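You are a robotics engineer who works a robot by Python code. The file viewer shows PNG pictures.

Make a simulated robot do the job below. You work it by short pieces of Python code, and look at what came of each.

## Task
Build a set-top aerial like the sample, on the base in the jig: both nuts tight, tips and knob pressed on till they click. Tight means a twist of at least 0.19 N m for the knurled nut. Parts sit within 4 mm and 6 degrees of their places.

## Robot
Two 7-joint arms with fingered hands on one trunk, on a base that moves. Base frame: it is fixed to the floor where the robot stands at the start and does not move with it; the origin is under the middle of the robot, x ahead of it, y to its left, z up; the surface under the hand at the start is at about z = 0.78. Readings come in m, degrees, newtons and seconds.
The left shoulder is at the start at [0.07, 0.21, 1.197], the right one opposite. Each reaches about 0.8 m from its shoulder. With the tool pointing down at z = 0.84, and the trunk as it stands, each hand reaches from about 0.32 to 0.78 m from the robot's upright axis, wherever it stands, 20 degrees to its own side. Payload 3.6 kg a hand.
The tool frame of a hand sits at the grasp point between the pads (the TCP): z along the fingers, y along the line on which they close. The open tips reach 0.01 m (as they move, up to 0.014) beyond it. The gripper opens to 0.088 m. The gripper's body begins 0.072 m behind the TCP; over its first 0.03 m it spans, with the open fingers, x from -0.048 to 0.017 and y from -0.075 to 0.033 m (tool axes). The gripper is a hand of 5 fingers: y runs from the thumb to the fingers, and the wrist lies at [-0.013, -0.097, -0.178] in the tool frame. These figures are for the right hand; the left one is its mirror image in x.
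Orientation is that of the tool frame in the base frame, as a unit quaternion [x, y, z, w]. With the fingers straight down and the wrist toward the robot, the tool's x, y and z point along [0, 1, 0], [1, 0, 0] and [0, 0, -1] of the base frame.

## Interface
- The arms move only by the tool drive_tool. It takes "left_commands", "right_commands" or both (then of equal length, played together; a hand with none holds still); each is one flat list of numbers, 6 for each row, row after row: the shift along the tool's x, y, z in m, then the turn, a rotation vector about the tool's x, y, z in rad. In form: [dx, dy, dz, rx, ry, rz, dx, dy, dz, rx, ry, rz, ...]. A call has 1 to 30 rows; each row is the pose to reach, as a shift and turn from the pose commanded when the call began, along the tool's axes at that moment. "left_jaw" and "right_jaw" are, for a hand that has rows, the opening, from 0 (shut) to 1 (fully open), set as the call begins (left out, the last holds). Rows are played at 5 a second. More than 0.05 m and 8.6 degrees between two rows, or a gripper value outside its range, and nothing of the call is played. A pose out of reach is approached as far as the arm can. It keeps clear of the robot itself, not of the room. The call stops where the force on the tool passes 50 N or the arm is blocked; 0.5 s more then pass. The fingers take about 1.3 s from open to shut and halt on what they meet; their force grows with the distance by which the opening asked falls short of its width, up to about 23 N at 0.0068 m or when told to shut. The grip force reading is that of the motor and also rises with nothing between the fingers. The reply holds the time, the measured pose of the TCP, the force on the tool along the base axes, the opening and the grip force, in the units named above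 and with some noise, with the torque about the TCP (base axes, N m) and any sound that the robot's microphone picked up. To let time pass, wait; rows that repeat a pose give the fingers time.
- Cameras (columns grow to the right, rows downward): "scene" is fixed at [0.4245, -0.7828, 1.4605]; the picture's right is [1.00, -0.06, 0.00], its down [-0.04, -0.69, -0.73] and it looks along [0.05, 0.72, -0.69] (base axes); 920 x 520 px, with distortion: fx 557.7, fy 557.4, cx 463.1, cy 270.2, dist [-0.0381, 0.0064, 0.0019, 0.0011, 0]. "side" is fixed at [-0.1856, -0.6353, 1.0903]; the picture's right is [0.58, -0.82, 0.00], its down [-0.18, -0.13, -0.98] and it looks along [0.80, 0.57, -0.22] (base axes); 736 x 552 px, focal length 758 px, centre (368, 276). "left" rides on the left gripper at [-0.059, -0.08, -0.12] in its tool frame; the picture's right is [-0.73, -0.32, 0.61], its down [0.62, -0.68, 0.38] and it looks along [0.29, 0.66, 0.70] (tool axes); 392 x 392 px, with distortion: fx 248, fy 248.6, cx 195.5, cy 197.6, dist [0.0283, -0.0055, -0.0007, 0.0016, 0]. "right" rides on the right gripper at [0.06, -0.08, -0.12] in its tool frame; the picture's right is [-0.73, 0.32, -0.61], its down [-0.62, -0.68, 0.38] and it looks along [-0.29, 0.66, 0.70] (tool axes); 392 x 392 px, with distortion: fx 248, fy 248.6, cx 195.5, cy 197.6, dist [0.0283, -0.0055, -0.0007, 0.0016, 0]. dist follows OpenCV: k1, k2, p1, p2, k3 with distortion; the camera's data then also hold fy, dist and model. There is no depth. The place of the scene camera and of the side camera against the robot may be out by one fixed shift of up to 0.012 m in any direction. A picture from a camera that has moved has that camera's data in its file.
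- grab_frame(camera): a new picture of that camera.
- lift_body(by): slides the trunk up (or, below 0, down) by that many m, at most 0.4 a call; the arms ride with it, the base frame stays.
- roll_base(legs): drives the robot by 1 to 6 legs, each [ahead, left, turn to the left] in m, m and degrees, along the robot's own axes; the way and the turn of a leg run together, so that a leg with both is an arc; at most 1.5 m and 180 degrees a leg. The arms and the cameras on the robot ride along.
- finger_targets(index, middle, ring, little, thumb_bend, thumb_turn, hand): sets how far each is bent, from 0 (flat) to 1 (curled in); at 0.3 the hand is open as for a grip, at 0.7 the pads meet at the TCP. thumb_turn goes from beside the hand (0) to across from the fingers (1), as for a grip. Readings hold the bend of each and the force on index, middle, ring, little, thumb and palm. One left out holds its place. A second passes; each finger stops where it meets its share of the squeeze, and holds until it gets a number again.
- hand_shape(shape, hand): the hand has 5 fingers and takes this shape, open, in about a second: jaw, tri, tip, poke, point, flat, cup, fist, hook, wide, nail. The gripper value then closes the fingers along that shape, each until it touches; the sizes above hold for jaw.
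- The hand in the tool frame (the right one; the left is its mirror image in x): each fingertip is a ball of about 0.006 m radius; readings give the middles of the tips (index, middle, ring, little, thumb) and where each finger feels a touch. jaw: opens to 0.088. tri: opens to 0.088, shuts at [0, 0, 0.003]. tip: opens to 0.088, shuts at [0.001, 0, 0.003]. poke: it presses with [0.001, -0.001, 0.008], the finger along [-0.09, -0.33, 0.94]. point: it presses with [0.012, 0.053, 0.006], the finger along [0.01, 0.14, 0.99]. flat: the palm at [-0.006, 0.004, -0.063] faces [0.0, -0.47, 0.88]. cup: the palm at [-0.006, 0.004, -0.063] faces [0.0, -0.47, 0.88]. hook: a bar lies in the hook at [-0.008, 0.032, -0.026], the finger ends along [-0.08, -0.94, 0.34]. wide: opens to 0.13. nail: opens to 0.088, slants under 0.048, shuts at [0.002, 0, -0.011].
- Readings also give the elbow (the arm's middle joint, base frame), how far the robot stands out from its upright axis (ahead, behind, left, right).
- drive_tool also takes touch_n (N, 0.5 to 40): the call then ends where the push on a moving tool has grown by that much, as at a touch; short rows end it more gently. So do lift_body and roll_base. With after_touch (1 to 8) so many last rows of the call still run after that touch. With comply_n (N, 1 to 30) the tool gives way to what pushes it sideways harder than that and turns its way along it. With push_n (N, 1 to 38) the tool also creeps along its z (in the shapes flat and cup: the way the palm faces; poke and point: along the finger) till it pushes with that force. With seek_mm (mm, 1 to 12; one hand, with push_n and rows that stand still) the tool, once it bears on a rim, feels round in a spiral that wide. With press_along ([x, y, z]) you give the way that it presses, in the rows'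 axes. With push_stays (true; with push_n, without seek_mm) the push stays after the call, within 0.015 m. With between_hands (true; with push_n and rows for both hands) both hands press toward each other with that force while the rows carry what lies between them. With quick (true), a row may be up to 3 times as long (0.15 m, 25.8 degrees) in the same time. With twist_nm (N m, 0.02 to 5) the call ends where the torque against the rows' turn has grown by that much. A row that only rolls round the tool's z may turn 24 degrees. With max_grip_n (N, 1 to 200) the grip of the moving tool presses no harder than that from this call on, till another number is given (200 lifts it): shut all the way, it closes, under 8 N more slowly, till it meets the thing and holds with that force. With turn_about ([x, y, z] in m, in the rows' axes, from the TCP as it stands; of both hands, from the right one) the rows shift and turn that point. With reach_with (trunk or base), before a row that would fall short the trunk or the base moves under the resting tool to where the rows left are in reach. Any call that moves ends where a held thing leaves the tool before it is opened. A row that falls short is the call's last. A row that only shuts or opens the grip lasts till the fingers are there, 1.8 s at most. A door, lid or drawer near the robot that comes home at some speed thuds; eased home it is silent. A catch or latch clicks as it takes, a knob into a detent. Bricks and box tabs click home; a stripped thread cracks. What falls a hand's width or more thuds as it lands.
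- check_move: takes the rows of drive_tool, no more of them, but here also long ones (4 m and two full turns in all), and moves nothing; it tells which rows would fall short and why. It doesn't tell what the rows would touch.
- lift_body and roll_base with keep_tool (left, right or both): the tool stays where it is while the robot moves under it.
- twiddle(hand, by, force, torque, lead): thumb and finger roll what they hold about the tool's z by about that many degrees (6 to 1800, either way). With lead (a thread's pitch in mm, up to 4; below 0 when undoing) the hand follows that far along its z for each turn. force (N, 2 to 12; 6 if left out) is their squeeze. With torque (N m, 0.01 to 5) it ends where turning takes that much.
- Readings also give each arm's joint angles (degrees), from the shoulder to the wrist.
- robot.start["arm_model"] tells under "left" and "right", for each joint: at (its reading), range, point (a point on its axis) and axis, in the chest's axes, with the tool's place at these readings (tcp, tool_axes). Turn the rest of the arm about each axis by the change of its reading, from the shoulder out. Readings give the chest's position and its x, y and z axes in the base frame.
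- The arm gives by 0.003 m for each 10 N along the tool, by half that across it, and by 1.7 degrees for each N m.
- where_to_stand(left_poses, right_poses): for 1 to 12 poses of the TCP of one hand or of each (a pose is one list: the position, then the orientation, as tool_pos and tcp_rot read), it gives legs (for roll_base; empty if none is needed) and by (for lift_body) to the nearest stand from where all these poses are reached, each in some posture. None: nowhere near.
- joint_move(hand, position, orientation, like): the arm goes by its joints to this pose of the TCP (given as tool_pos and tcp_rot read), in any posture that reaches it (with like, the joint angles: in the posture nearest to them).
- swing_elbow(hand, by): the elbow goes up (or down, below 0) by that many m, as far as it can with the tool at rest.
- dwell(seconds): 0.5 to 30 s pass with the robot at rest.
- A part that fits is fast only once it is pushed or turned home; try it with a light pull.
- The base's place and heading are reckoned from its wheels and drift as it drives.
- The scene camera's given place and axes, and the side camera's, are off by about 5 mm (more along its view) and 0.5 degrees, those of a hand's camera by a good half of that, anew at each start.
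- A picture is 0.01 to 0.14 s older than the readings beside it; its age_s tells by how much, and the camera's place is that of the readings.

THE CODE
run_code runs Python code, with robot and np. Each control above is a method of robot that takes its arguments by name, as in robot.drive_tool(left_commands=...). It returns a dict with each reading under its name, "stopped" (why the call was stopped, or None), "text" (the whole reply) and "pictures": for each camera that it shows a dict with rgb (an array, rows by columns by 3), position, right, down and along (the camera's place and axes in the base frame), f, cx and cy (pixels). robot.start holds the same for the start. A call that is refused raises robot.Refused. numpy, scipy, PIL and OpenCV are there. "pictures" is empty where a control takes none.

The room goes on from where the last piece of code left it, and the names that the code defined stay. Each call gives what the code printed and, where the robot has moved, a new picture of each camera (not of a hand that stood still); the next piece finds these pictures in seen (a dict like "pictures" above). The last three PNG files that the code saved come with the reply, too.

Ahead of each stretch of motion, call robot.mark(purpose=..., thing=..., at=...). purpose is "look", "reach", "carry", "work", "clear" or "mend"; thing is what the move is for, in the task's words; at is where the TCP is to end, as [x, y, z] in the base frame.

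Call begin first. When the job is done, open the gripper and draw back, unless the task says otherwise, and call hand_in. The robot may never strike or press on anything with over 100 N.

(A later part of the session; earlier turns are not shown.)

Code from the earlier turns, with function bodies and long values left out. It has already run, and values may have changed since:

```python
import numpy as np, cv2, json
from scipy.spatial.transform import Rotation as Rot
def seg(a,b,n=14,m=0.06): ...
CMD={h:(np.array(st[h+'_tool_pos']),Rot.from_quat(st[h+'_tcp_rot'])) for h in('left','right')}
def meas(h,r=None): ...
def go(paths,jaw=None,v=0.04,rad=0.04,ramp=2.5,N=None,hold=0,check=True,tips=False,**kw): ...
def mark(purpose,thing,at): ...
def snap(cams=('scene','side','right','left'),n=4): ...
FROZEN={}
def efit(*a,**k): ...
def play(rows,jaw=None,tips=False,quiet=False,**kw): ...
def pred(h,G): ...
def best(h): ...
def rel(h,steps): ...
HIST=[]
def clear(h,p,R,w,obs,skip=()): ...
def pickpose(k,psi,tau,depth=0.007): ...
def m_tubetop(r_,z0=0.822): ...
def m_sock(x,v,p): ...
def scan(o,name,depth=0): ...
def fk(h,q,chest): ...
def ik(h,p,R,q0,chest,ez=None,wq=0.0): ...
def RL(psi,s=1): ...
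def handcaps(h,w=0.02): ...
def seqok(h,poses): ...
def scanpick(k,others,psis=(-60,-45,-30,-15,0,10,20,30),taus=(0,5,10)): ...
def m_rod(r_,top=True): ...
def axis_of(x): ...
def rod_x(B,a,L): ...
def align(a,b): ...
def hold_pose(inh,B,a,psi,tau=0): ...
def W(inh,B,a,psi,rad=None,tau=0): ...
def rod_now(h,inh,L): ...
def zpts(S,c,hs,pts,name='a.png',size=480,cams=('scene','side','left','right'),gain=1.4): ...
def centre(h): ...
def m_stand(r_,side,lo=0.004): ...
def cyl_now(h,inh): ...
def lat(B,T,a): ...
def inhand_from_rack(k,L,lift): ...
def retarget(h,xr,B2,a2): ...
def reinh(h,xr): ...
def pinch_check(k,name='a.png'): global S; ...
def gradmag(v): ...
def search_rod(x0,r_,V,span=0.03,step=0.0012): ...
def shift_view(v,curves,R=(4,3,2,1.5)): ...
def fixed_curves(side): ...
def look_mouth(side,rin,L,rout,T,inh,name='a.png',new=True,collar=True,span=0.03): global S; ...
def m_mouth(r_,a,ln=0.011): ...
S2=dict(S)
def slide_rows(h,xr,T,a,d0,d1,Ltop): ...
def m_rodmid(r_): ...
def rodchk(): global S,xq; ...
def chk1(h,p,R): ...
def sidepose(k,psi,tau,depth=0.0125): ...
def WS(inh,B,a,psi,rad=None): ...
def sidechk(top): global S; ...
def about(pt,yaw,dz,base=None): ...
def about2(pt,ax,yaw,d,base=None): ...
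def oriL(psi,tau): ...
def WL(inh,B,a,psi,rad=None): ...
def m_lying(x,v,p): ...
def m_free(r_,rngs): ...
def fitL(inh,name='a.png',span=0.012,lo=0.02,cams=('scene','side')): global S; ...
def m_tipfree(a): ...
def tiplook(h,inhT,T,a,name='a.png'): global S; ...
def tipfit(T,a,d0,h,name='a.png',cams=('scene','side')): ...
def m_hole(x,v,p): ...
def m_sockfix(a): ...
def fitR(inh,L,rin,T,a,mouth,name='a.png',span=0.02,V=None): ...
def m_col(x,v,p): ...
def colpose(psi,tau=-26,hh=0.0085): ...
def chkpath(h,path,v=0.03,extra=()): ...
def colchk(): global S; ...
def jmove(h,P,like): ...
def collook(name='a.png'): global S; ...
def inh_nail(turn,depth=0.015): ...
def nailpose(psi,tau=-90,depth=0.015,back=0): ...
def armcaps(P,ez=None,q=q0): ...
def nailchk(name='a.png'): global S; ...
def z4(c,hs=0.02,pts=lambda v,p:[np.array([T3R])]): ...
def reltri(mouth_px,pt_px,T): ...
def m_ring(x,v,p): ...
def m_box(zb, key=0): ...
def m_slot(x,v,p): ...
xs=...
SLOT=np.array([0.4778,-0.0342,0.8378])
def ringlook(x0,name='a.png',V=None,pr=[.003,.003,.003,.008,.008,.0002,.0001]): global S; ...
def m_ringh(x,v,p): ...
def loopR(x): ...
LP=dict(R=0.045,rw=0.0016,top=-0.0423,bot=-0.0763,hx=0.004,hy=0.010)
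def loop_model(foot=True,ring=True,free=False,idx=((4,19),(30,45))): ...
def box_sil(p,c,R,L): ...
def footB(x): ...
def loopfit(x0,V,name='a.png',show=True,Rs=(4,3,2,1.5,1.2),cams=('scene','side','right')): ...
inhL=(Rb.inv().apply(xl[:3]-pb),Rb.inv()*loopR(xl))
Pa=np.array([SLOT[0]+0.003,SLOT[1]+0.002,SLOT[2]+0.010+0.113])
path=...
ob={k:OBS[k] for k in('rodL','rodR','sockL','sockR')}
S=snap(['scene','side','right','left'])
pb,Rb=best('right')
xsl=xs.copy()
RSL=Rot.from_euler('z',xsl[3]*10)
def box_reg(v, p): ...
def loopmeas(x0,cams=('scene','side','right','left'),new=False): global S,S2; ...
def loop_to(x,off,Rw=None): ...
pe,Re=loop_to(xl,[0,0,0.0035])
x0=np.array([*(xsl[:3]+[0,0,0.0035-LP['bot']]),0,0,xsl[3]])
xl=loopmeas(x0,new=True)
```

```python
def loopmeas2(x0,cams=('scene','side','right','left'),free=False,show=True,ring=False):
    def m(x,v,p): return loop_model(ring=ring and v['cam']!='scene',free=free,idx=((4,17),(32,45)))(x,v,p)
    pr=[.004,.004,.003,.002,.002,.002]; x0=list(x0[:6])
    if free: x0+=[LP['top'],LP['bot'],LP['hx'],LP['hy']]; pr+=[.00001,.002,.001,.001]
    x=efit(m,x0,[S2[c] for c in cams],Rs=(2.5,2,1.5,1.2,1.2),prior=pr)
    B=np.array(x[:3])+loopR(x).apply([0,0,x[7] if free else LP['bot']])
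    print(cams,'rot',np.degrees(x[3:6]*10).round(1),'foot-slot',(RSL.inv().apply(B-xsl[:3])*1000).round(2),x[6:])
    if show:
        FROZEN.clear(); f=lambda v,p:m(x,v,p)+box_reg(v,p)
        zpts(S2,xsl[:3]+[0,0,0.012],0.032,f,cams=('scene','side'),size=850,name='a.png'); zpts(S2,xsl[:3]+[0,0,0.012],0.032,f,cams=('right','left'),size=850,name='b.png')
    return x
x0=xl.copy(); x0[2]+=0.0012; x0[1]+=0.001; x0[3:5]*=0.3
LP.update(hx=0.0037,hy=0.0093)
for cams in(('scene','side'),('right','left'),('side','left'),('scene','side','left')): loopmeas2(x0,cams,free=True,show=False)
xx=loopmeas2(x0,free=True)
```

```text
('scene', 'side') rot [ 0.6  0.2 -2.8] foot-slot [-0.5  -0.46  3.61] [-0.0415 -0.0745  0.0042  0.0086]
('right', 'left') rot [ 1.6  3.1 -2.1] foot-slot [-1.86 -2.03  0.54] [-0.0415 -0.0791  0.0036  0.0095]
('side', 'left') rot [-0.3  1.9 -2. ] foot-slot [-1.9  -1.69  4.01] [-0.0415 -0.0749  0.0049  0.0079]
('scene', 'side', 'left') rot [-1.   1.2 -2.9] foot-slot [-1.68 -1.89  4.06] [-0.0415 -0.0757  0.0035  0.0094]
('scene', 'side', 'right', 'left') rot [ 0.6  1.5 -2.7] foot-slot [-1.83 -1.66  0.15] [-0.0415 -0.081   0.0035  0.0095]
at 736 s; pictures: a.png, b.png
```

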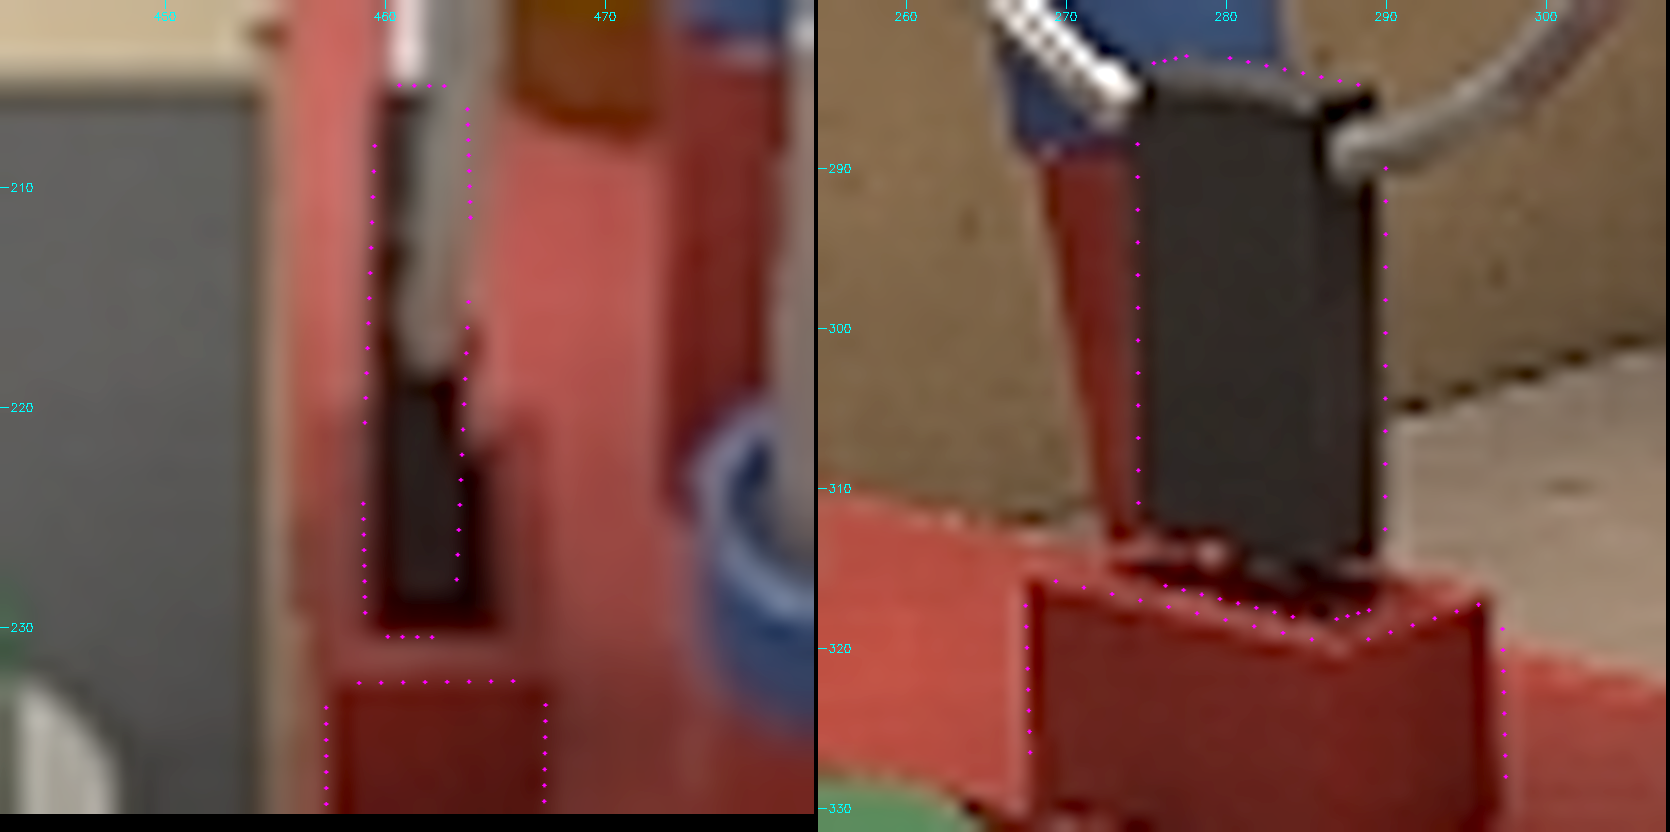

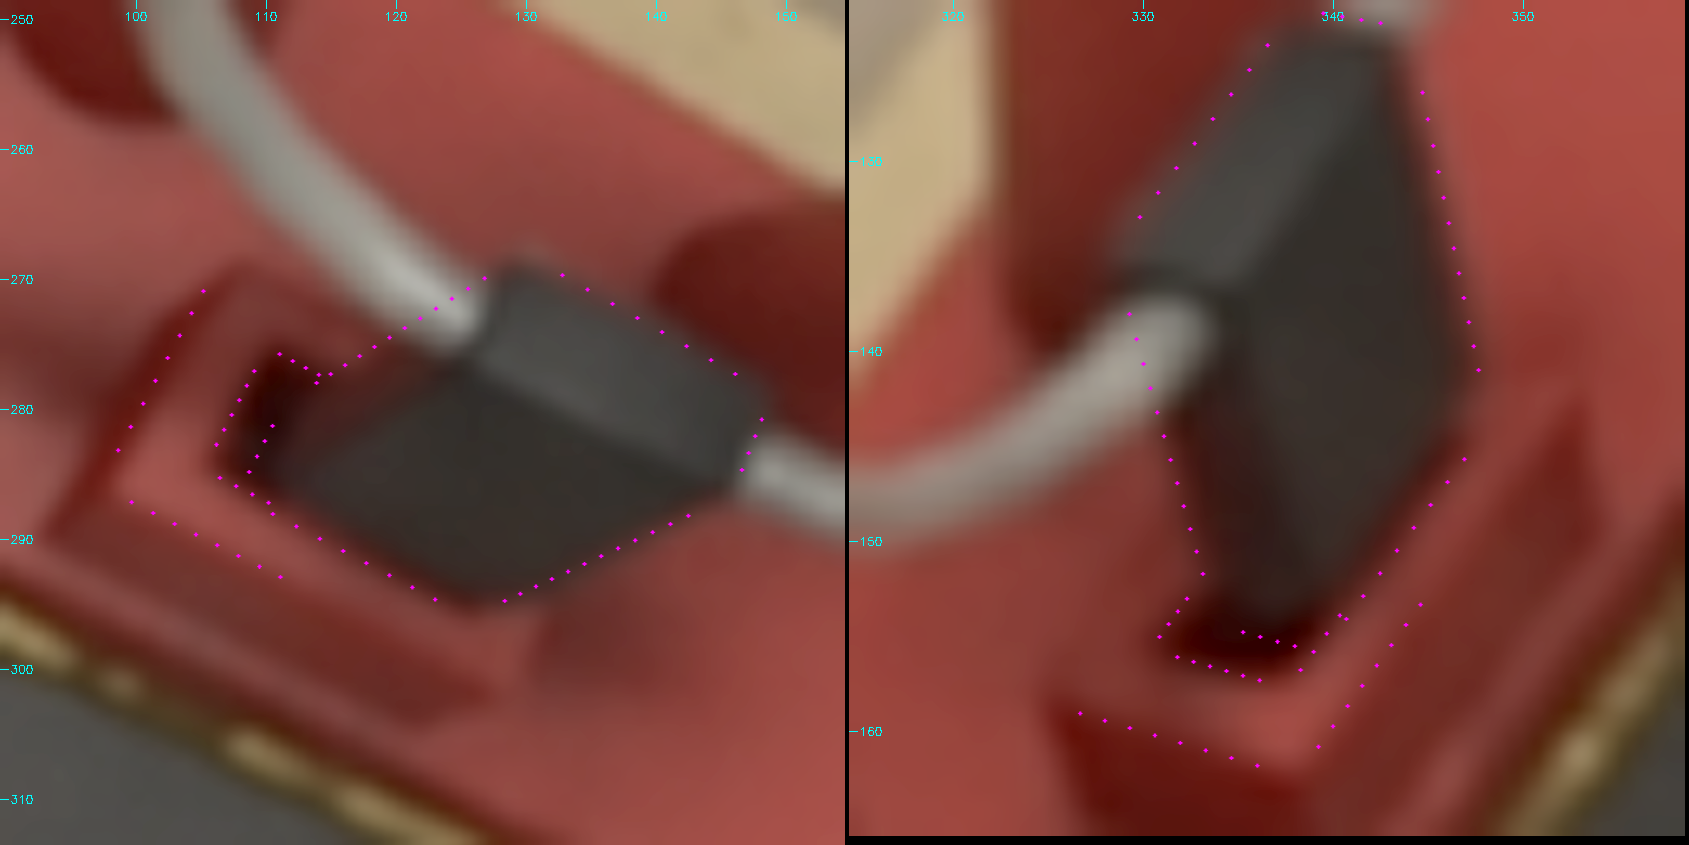

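```python
S=snap(['scene','side','right','left']); HIST.append(S)
print({c:S[c]['age_s'] for c in S})
S2={c:(shift_view(S[c],box_reg,R=(3,2,1.5)) if c in('right','left') else S[c]) for c in S}
LP.update(hx=0.0037,hy=0.0093,top=-0.0415,bot=-0.0755)
def slotpts(v,p):
    c=xsl[:3]; K=[c+RSL.apply([sx*0.0046,sy*0.0107,0]) for sx,sy in((1,1),(1,-1),(-1,-1),(-1,1))]; return [np.array(K)]
def xoff(dx,dy,dz,rx=-0.7,ry=0.8):
    R_=Rot.from_euler('xy',[rx,ry],degrees=True)*RSL; return np.array([*(xsl[:3]+RSL.apply(np.array([dx,dy,dz])/1000)-R_.apply([0,0,LP['bot']])),*(R_.as_rotvec()/10)])
def showoff(x,hs=0.02,zc=0.008):
    FROZEN.clear(); f=lambda v,p:loop_model(ring=False)(x,v,p)+slotpts(v,p)
    zpts(S2,xsl[:3]+[0,0,zc],hs,f,cams=('scene','side'),size=850,name='a.png',gain=2.2); zpts(S2,xsl[:3]+[0,0,zc],hs,f,cams=('right','left'),size=850,name='b.png',gain=2.2)
showoff(xoff(0,0,3.8),0.027,0.012)
```

```text
{'scene': 0.043, 'side': 0.026, 'right': 0.027, 'left': 0.028}
at 736 s; pictures: a.png, b.png
```

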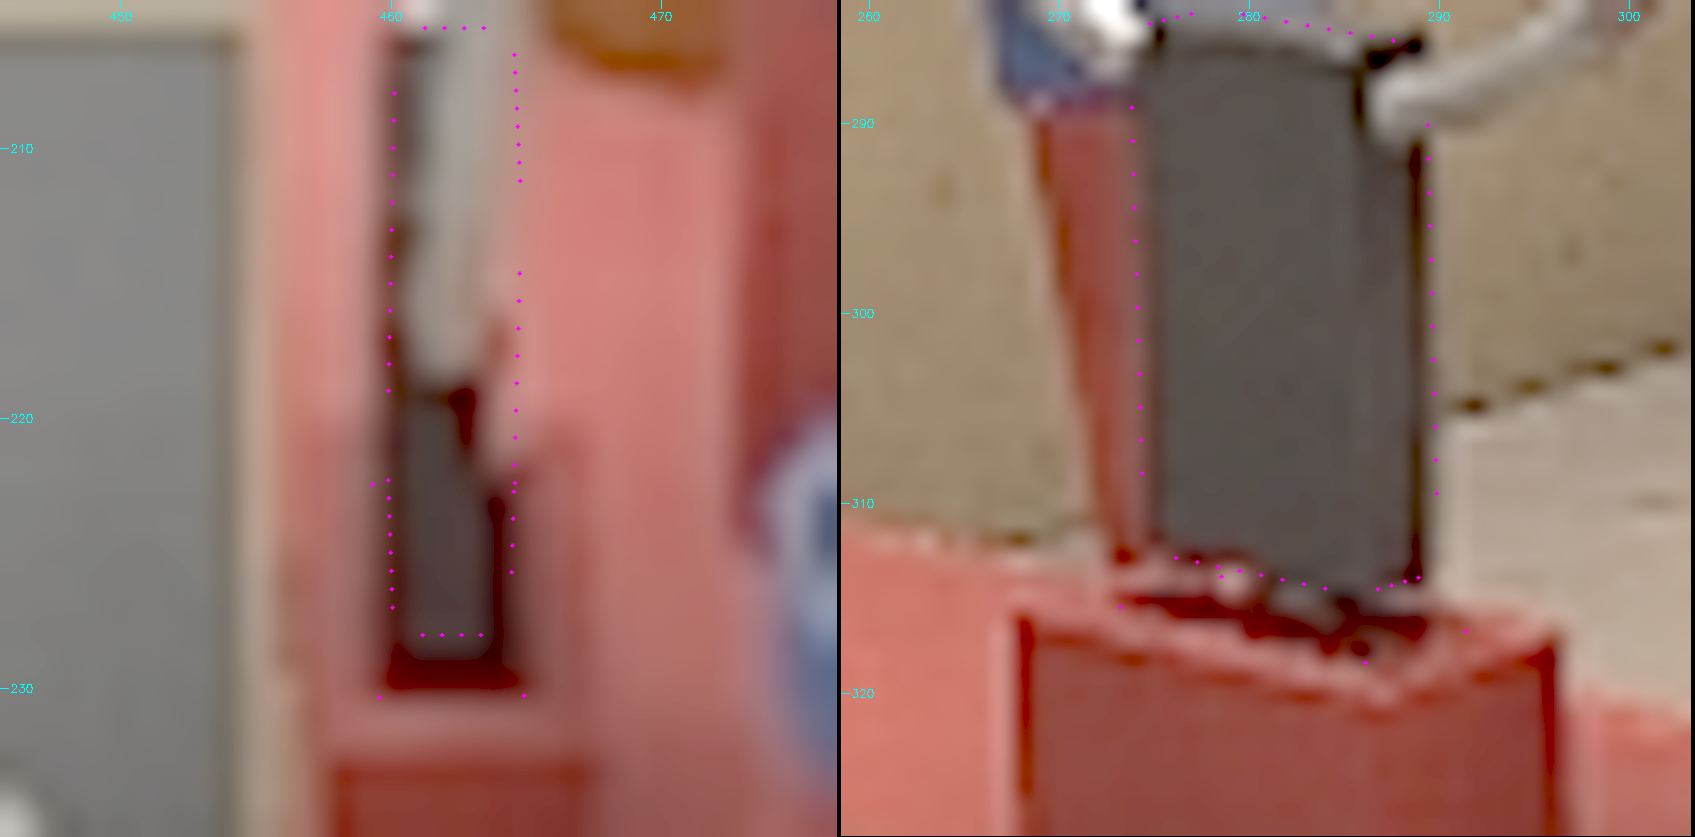

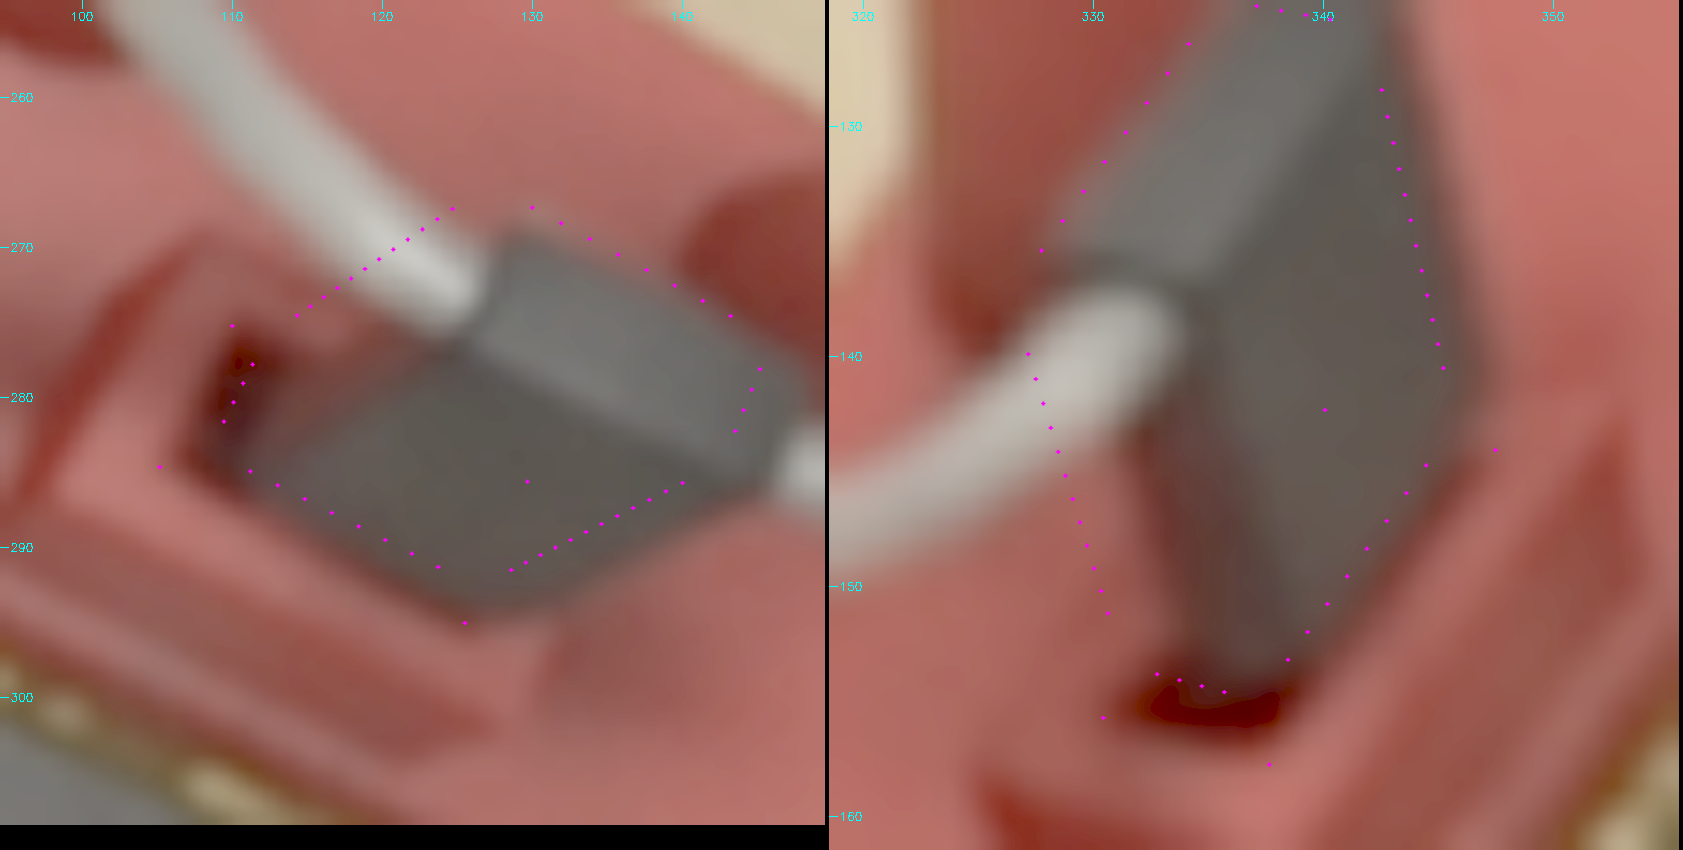

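```python
pm0=meas('right')[0]
tr=np.array([0.0012,0.0014,-0.0018])
mark('carry','loop',CMD['right'][0]+tr)
r=play(rel('right',[tr*0.3,tr*0.7,tr,tr]),tips=True)
dm=meas('right')[0]-pm0; print('moved',(dm*1000).round(2))
S=snap(['scene','side','right','left']); HIST.append(S)
S2={c:(shift_view(S[c],box_reg,R=(3,2,1.5)) if c in('right','left') else S[c]) for c in S}
print({c:(round(S2[c]['cx']-S[c]['cx'],2),round(S2[c]['cy']-S[c]['cy'],2)) for c in('right','left')})
showoff(xoff(0,0,3.4+dm[2]*1000),0.027,0.012)
```

```text
t 736.6 stopped: None
   right joints allow a turn about the tool's z of [110.0, -70.0]
  right [ 0.4819 -0.0318  0.9519] err mm [-0.4 -0.1 -2.3] deg [-0.19 -0.07  0.16] F [0.0, 0.4, -0.1] T [0.02, 0.0, 0.02] open 0.0002 grip 2.5 [0.1, 0.1, 0.1, 0.0, 0.0, 0.1]
    tips [[0.0062, 0.0037, 0.0042], [-0.0087, 0.001, 0.0039], [-0.0215, -0.0047, -0.051], [-0.0316, -0.0057, -0.0565], [0.0006, -0.0056, 0.0018]] joints [109.3, 19.9, -124.6, 119.3, -129.5, 68.5, -59.5]
moved [ 1.5  3.  -3.2]
{'right': (np.float64(-1.62), np.float64(0.96)), 'left': (np.float64(0.45), np.float64(0.73))}
at 737 s; pictures: scene, side, a.png, b.png
```

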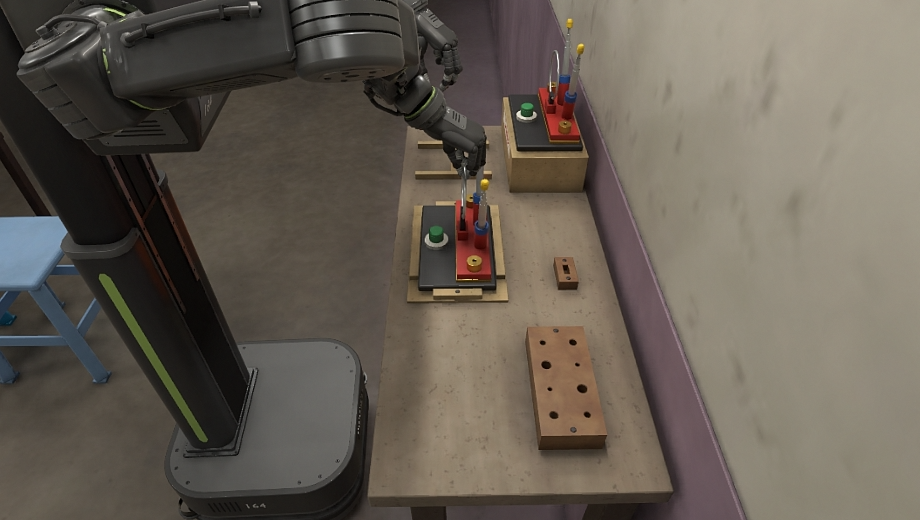

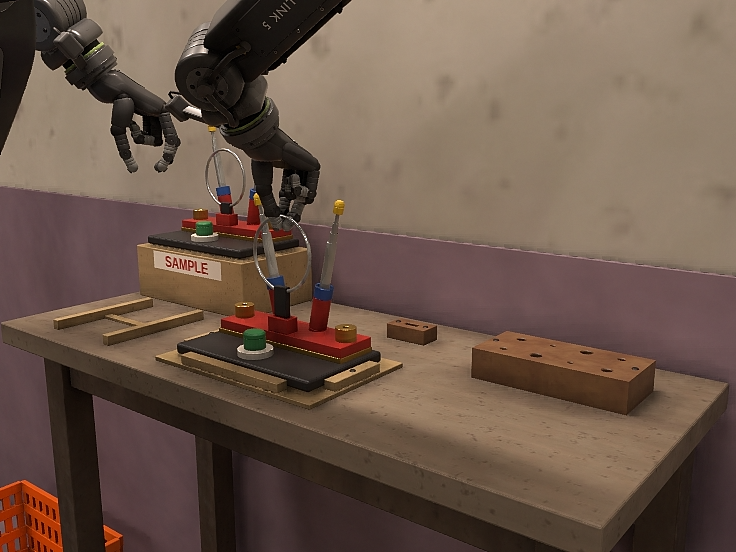

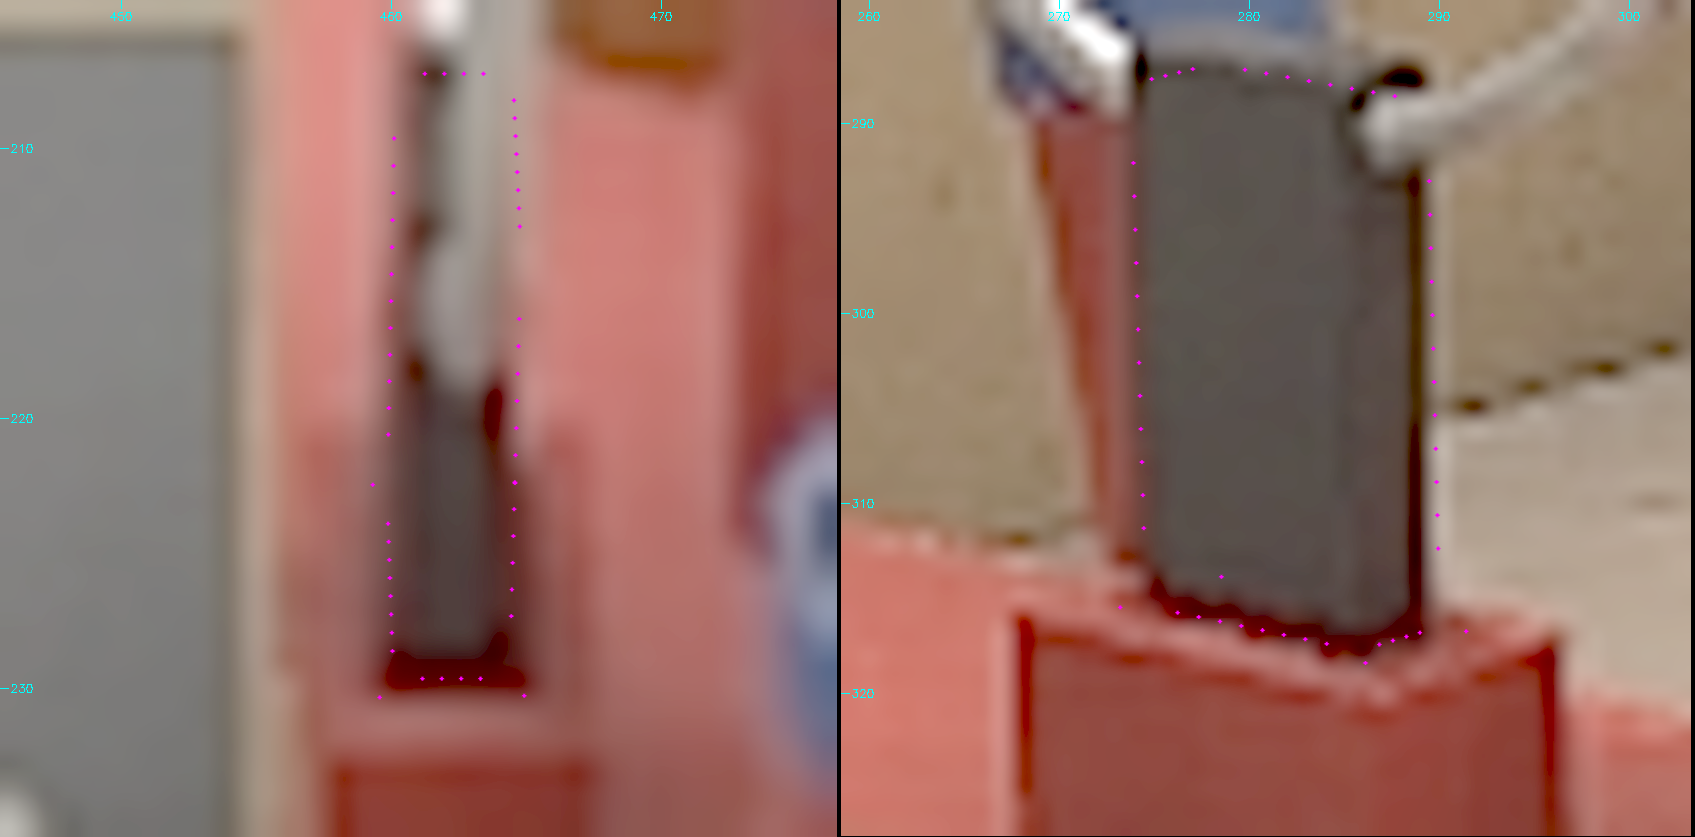

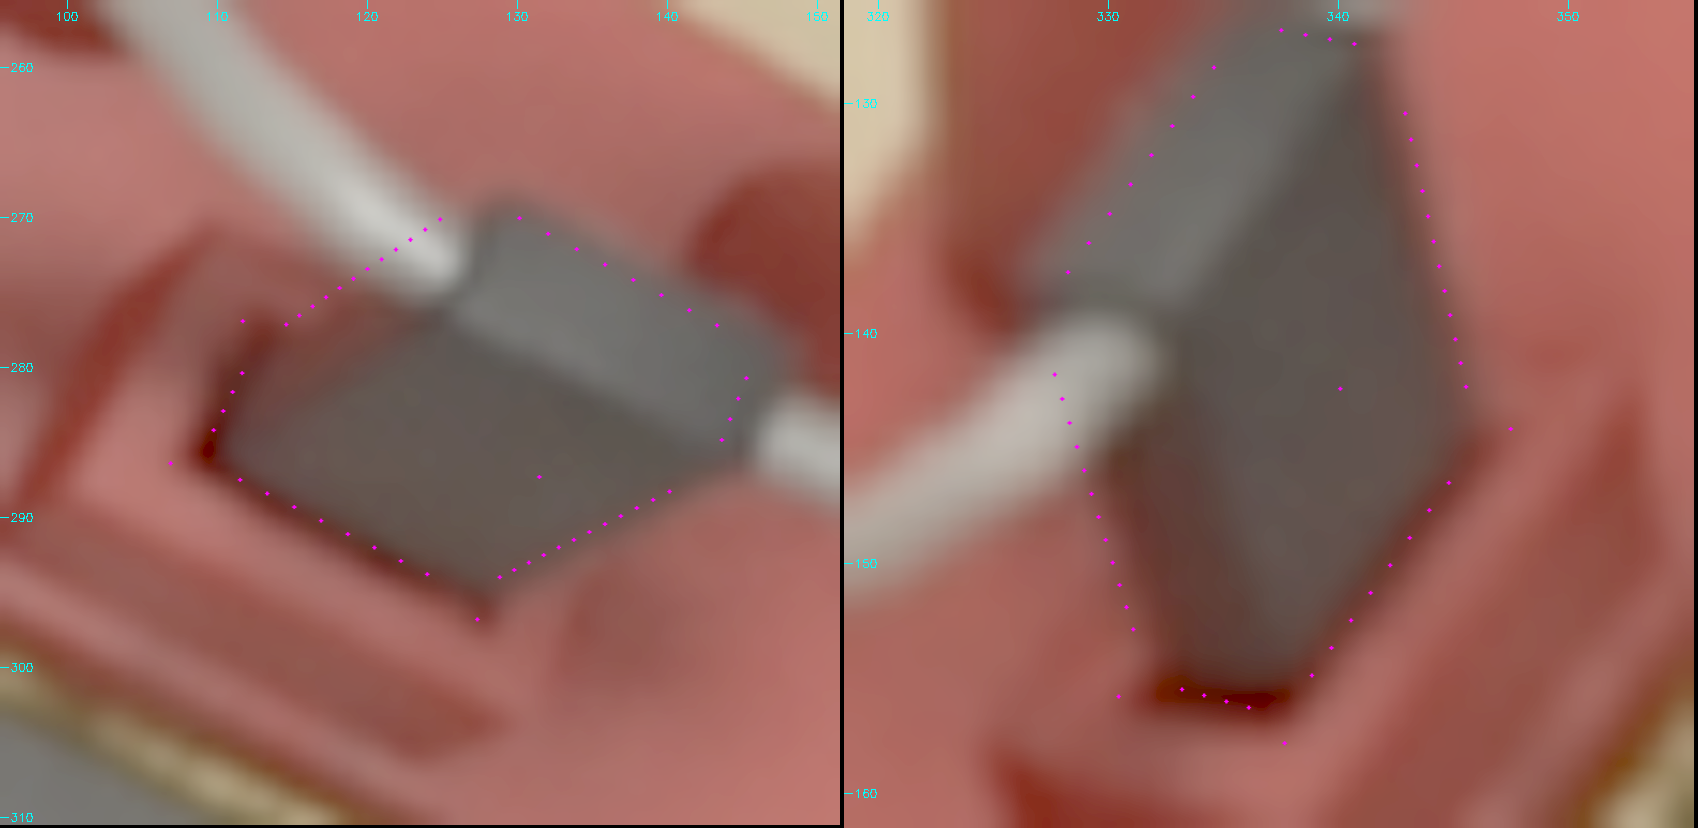

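```python
pm0=meas('right')[0]
mark('carry','loop',CMD['right'][0]-[0,0,0.018])
r=play(rel('right',[(0,0,-d) for d in(0.0007,0.0018,0.003,0.0043,0.0055)]),tips=True)
dm=meas('right')[0]-pm0; print('moved',(dm*1000).round(2))
S=snap(['scene','side','right','left']); HIST.append(S)
S2={c:(shift_view(S[c],box_reg,R=(3,2,1.5)) if c in('right','left') else S[c]) for c in S}
showoff(xoff(0,0,1.5+dm[2]*1000),0.027,0.012)
```

```text
t 738.1 stopped: None
   right joints allow a turn about the tool's z of [110.0, -70.0]
  right [ 0.4821 -0.0321  0.9486] err mm [-0.2 -0.4 -0.1] deg [-0.19 -0.07  0.16] F [-0.2, 1.0, -0.2] T [0.0, 0.04, 0.01] open 0.0002 grip 2.5 [0.4, 0.0, 0.1, 0.1, 0.0, 0.0]
    tips [[0.0067, 0.0026, 0.0029], [-0.0075, -0.0013, 0.001], [-0.0215, -0.0047, -0.051], [-0.0316, -0.0057, -0.0565], [0.0004, -0.0029, 0.0008]] joints [108.7, 19.6, -124.8, 118.9, -130.0, 68.4, -59.3]
moved [ 0.2 -0.3 -3.3]
at 738 s; pictures: scene, right, side, a.png, b.png
```

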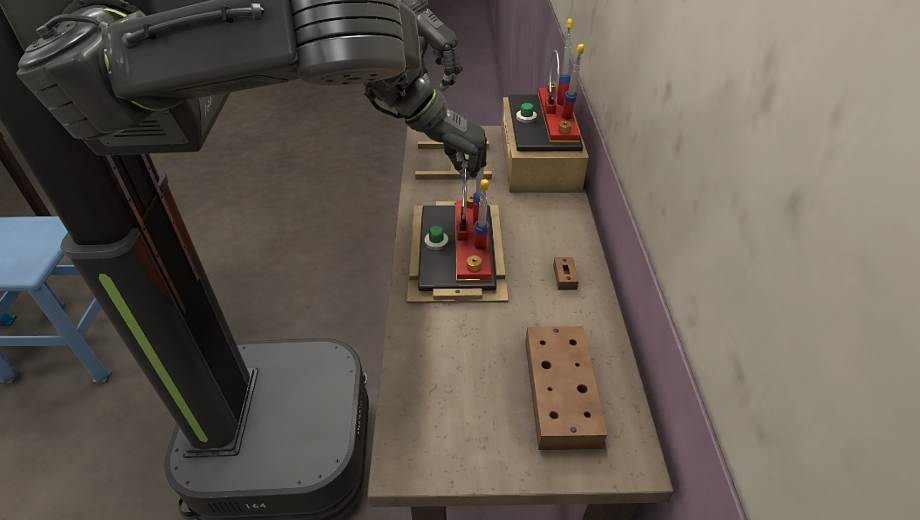

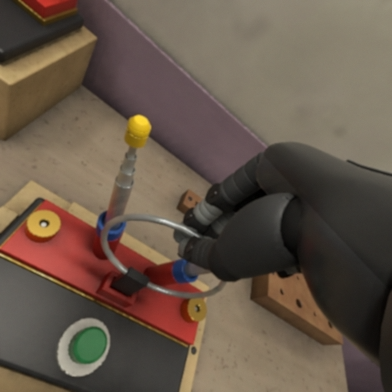

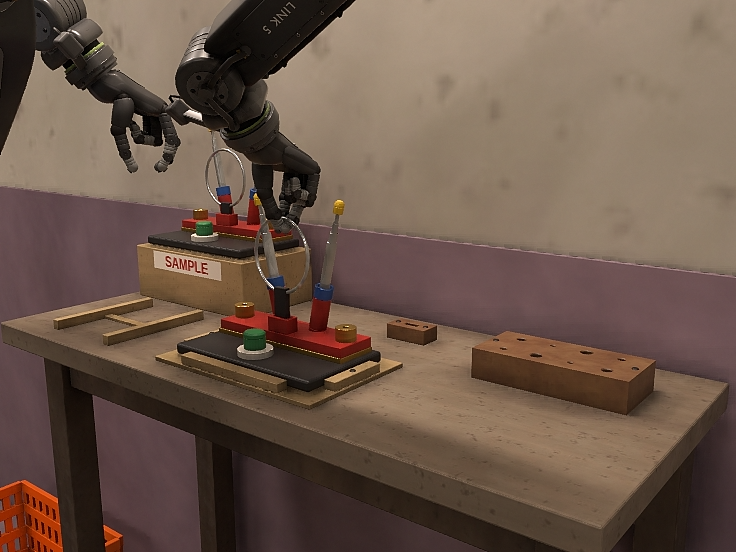

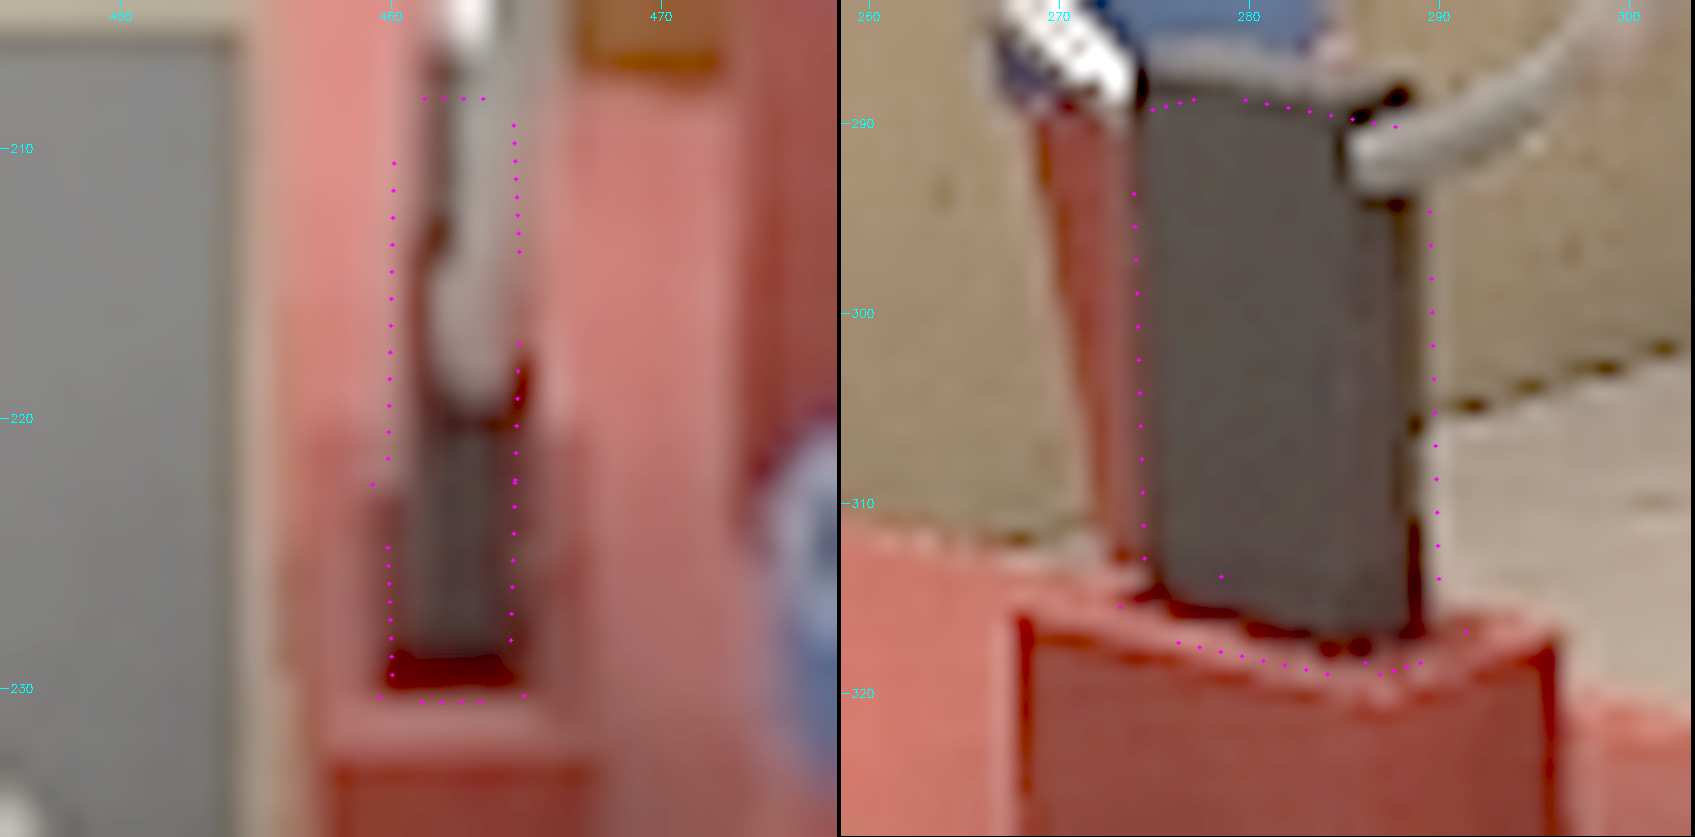

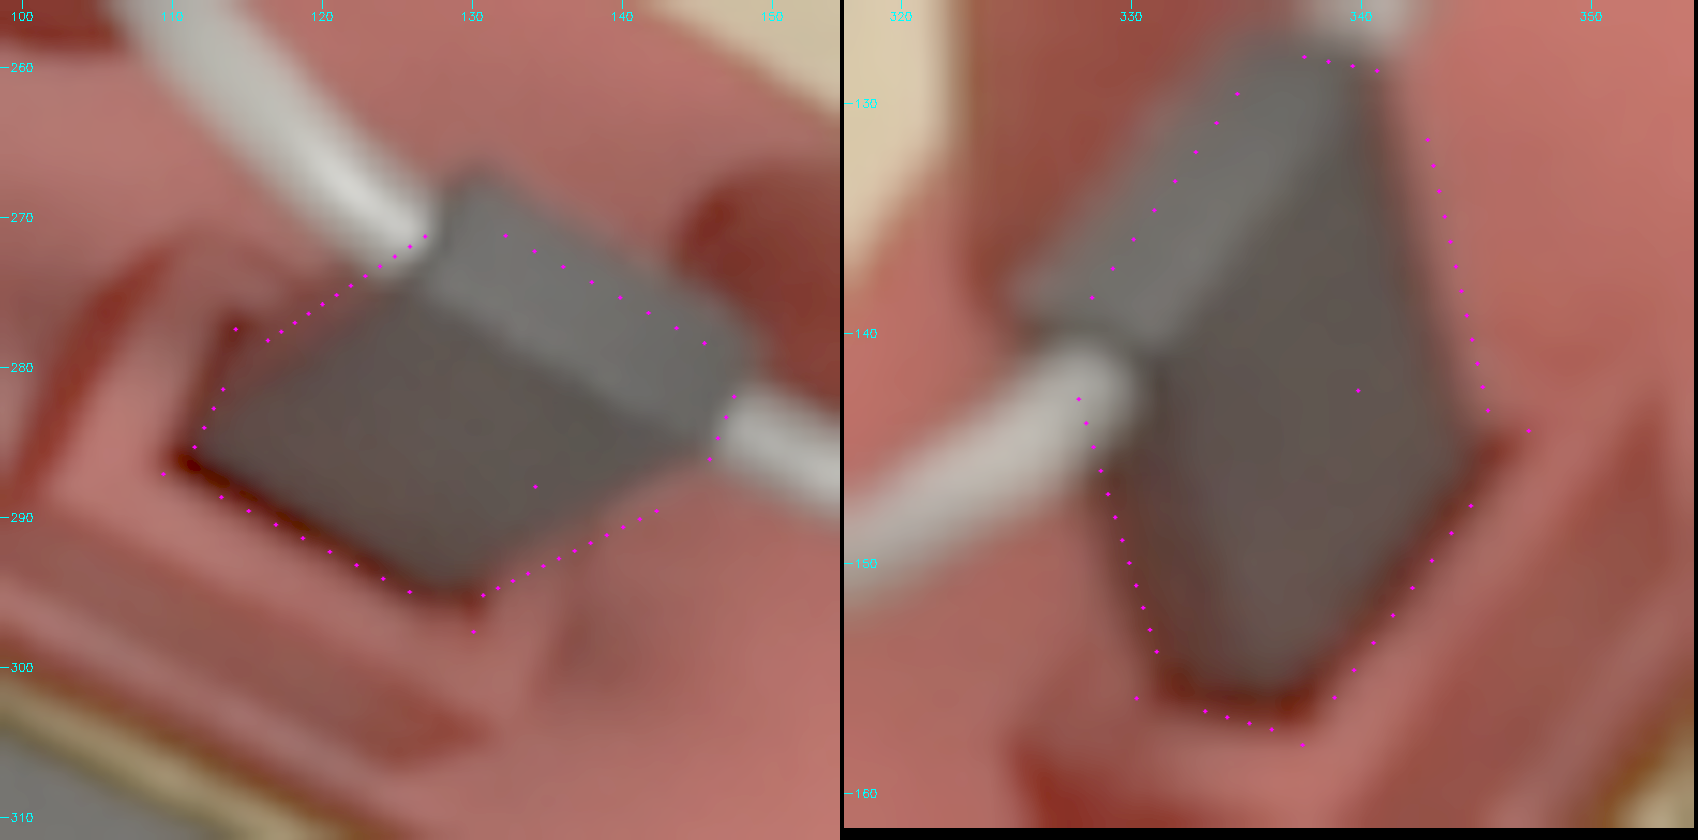

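```python
def loop_sil(x,v,p):
    out=loop_model(foot=False,idx=((4,17),(32,45)))(x,v,p) if v['cam']!='scene' else []
    F=loop_model(ring=False)(x,v,p); k=(p.tobytes(),'hi')
    if k not in FROZEN: FROZEN[k]=[i for i,c in enumerate(F) if (loopR(x).inv().apply(c.mean(0)-x[:3]))[2]>LP['bot']+0.004]
    return out+[F[i] for i in FROZEN[k]]
def loopmeas3(x0,cams=('scene','side','right','left'),show=True):
    x=efit(loop_sil,x0,[S2[c] for c in cams],Rs=(3,2,1.5,1.2,1.2),prior=[.004,.004,.003,.004,.004,.008])
    print(cams,'rot',np.degrees(x[3:6]*10).round(1),'foot-slot',(RSL.inv().apply(footB(x)-xsl[:3])*1000).round(2),'top-slot',(RSL.inv().apply(x[:3]+loopR(x).apply([0,0,.045])-xsl[:3])*1000).round(1))
    if show:
        showoff(x,0.027,0.012); FROZEN.clear(); zpts(S2,x[:3]-[0,0,0.015],0.068,lambda v,p:loop_model()(x,v,p),cams=('scene','side','right'),size=640,name='c.png')
    return x
x0=xoff(0.7,0.7,0.5,-1.5,2.0); x0[5]-=0.005
for cams in(('scene','side','left'),('side','right','left')): loopmeas3(x0,cams,False)
xl=loopmeas3(x0); p,R=best('right'); print('top in tool',(R.inv().apply(xl[:3]+loopR(xl).apply([0,0,.045])-p)*1000).round(1))
```

```text
('scene', 'side', 'left') rot [-0.8  1.2 -5. ] foot-slot [0.5  0.98 0.3 ] top-slot [  3.    2.6 120.8]
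('side', 'right', 'left') rot [-0.7  1.9 -5.1] foot-slot [0.3  1.16 1.45] top-slot [  4.2   2.6 121.9]
('scene', 'side', 'right', 'left') rot [-0.7  1.8 -5. ] foot-slot [0.34 1.15 1.61] top-slot [  4.2   2.6 122. ]
top in tool [  1.2   0.4 -11.2]
at 738 s; pictures: a.png, b.png, c.png
```

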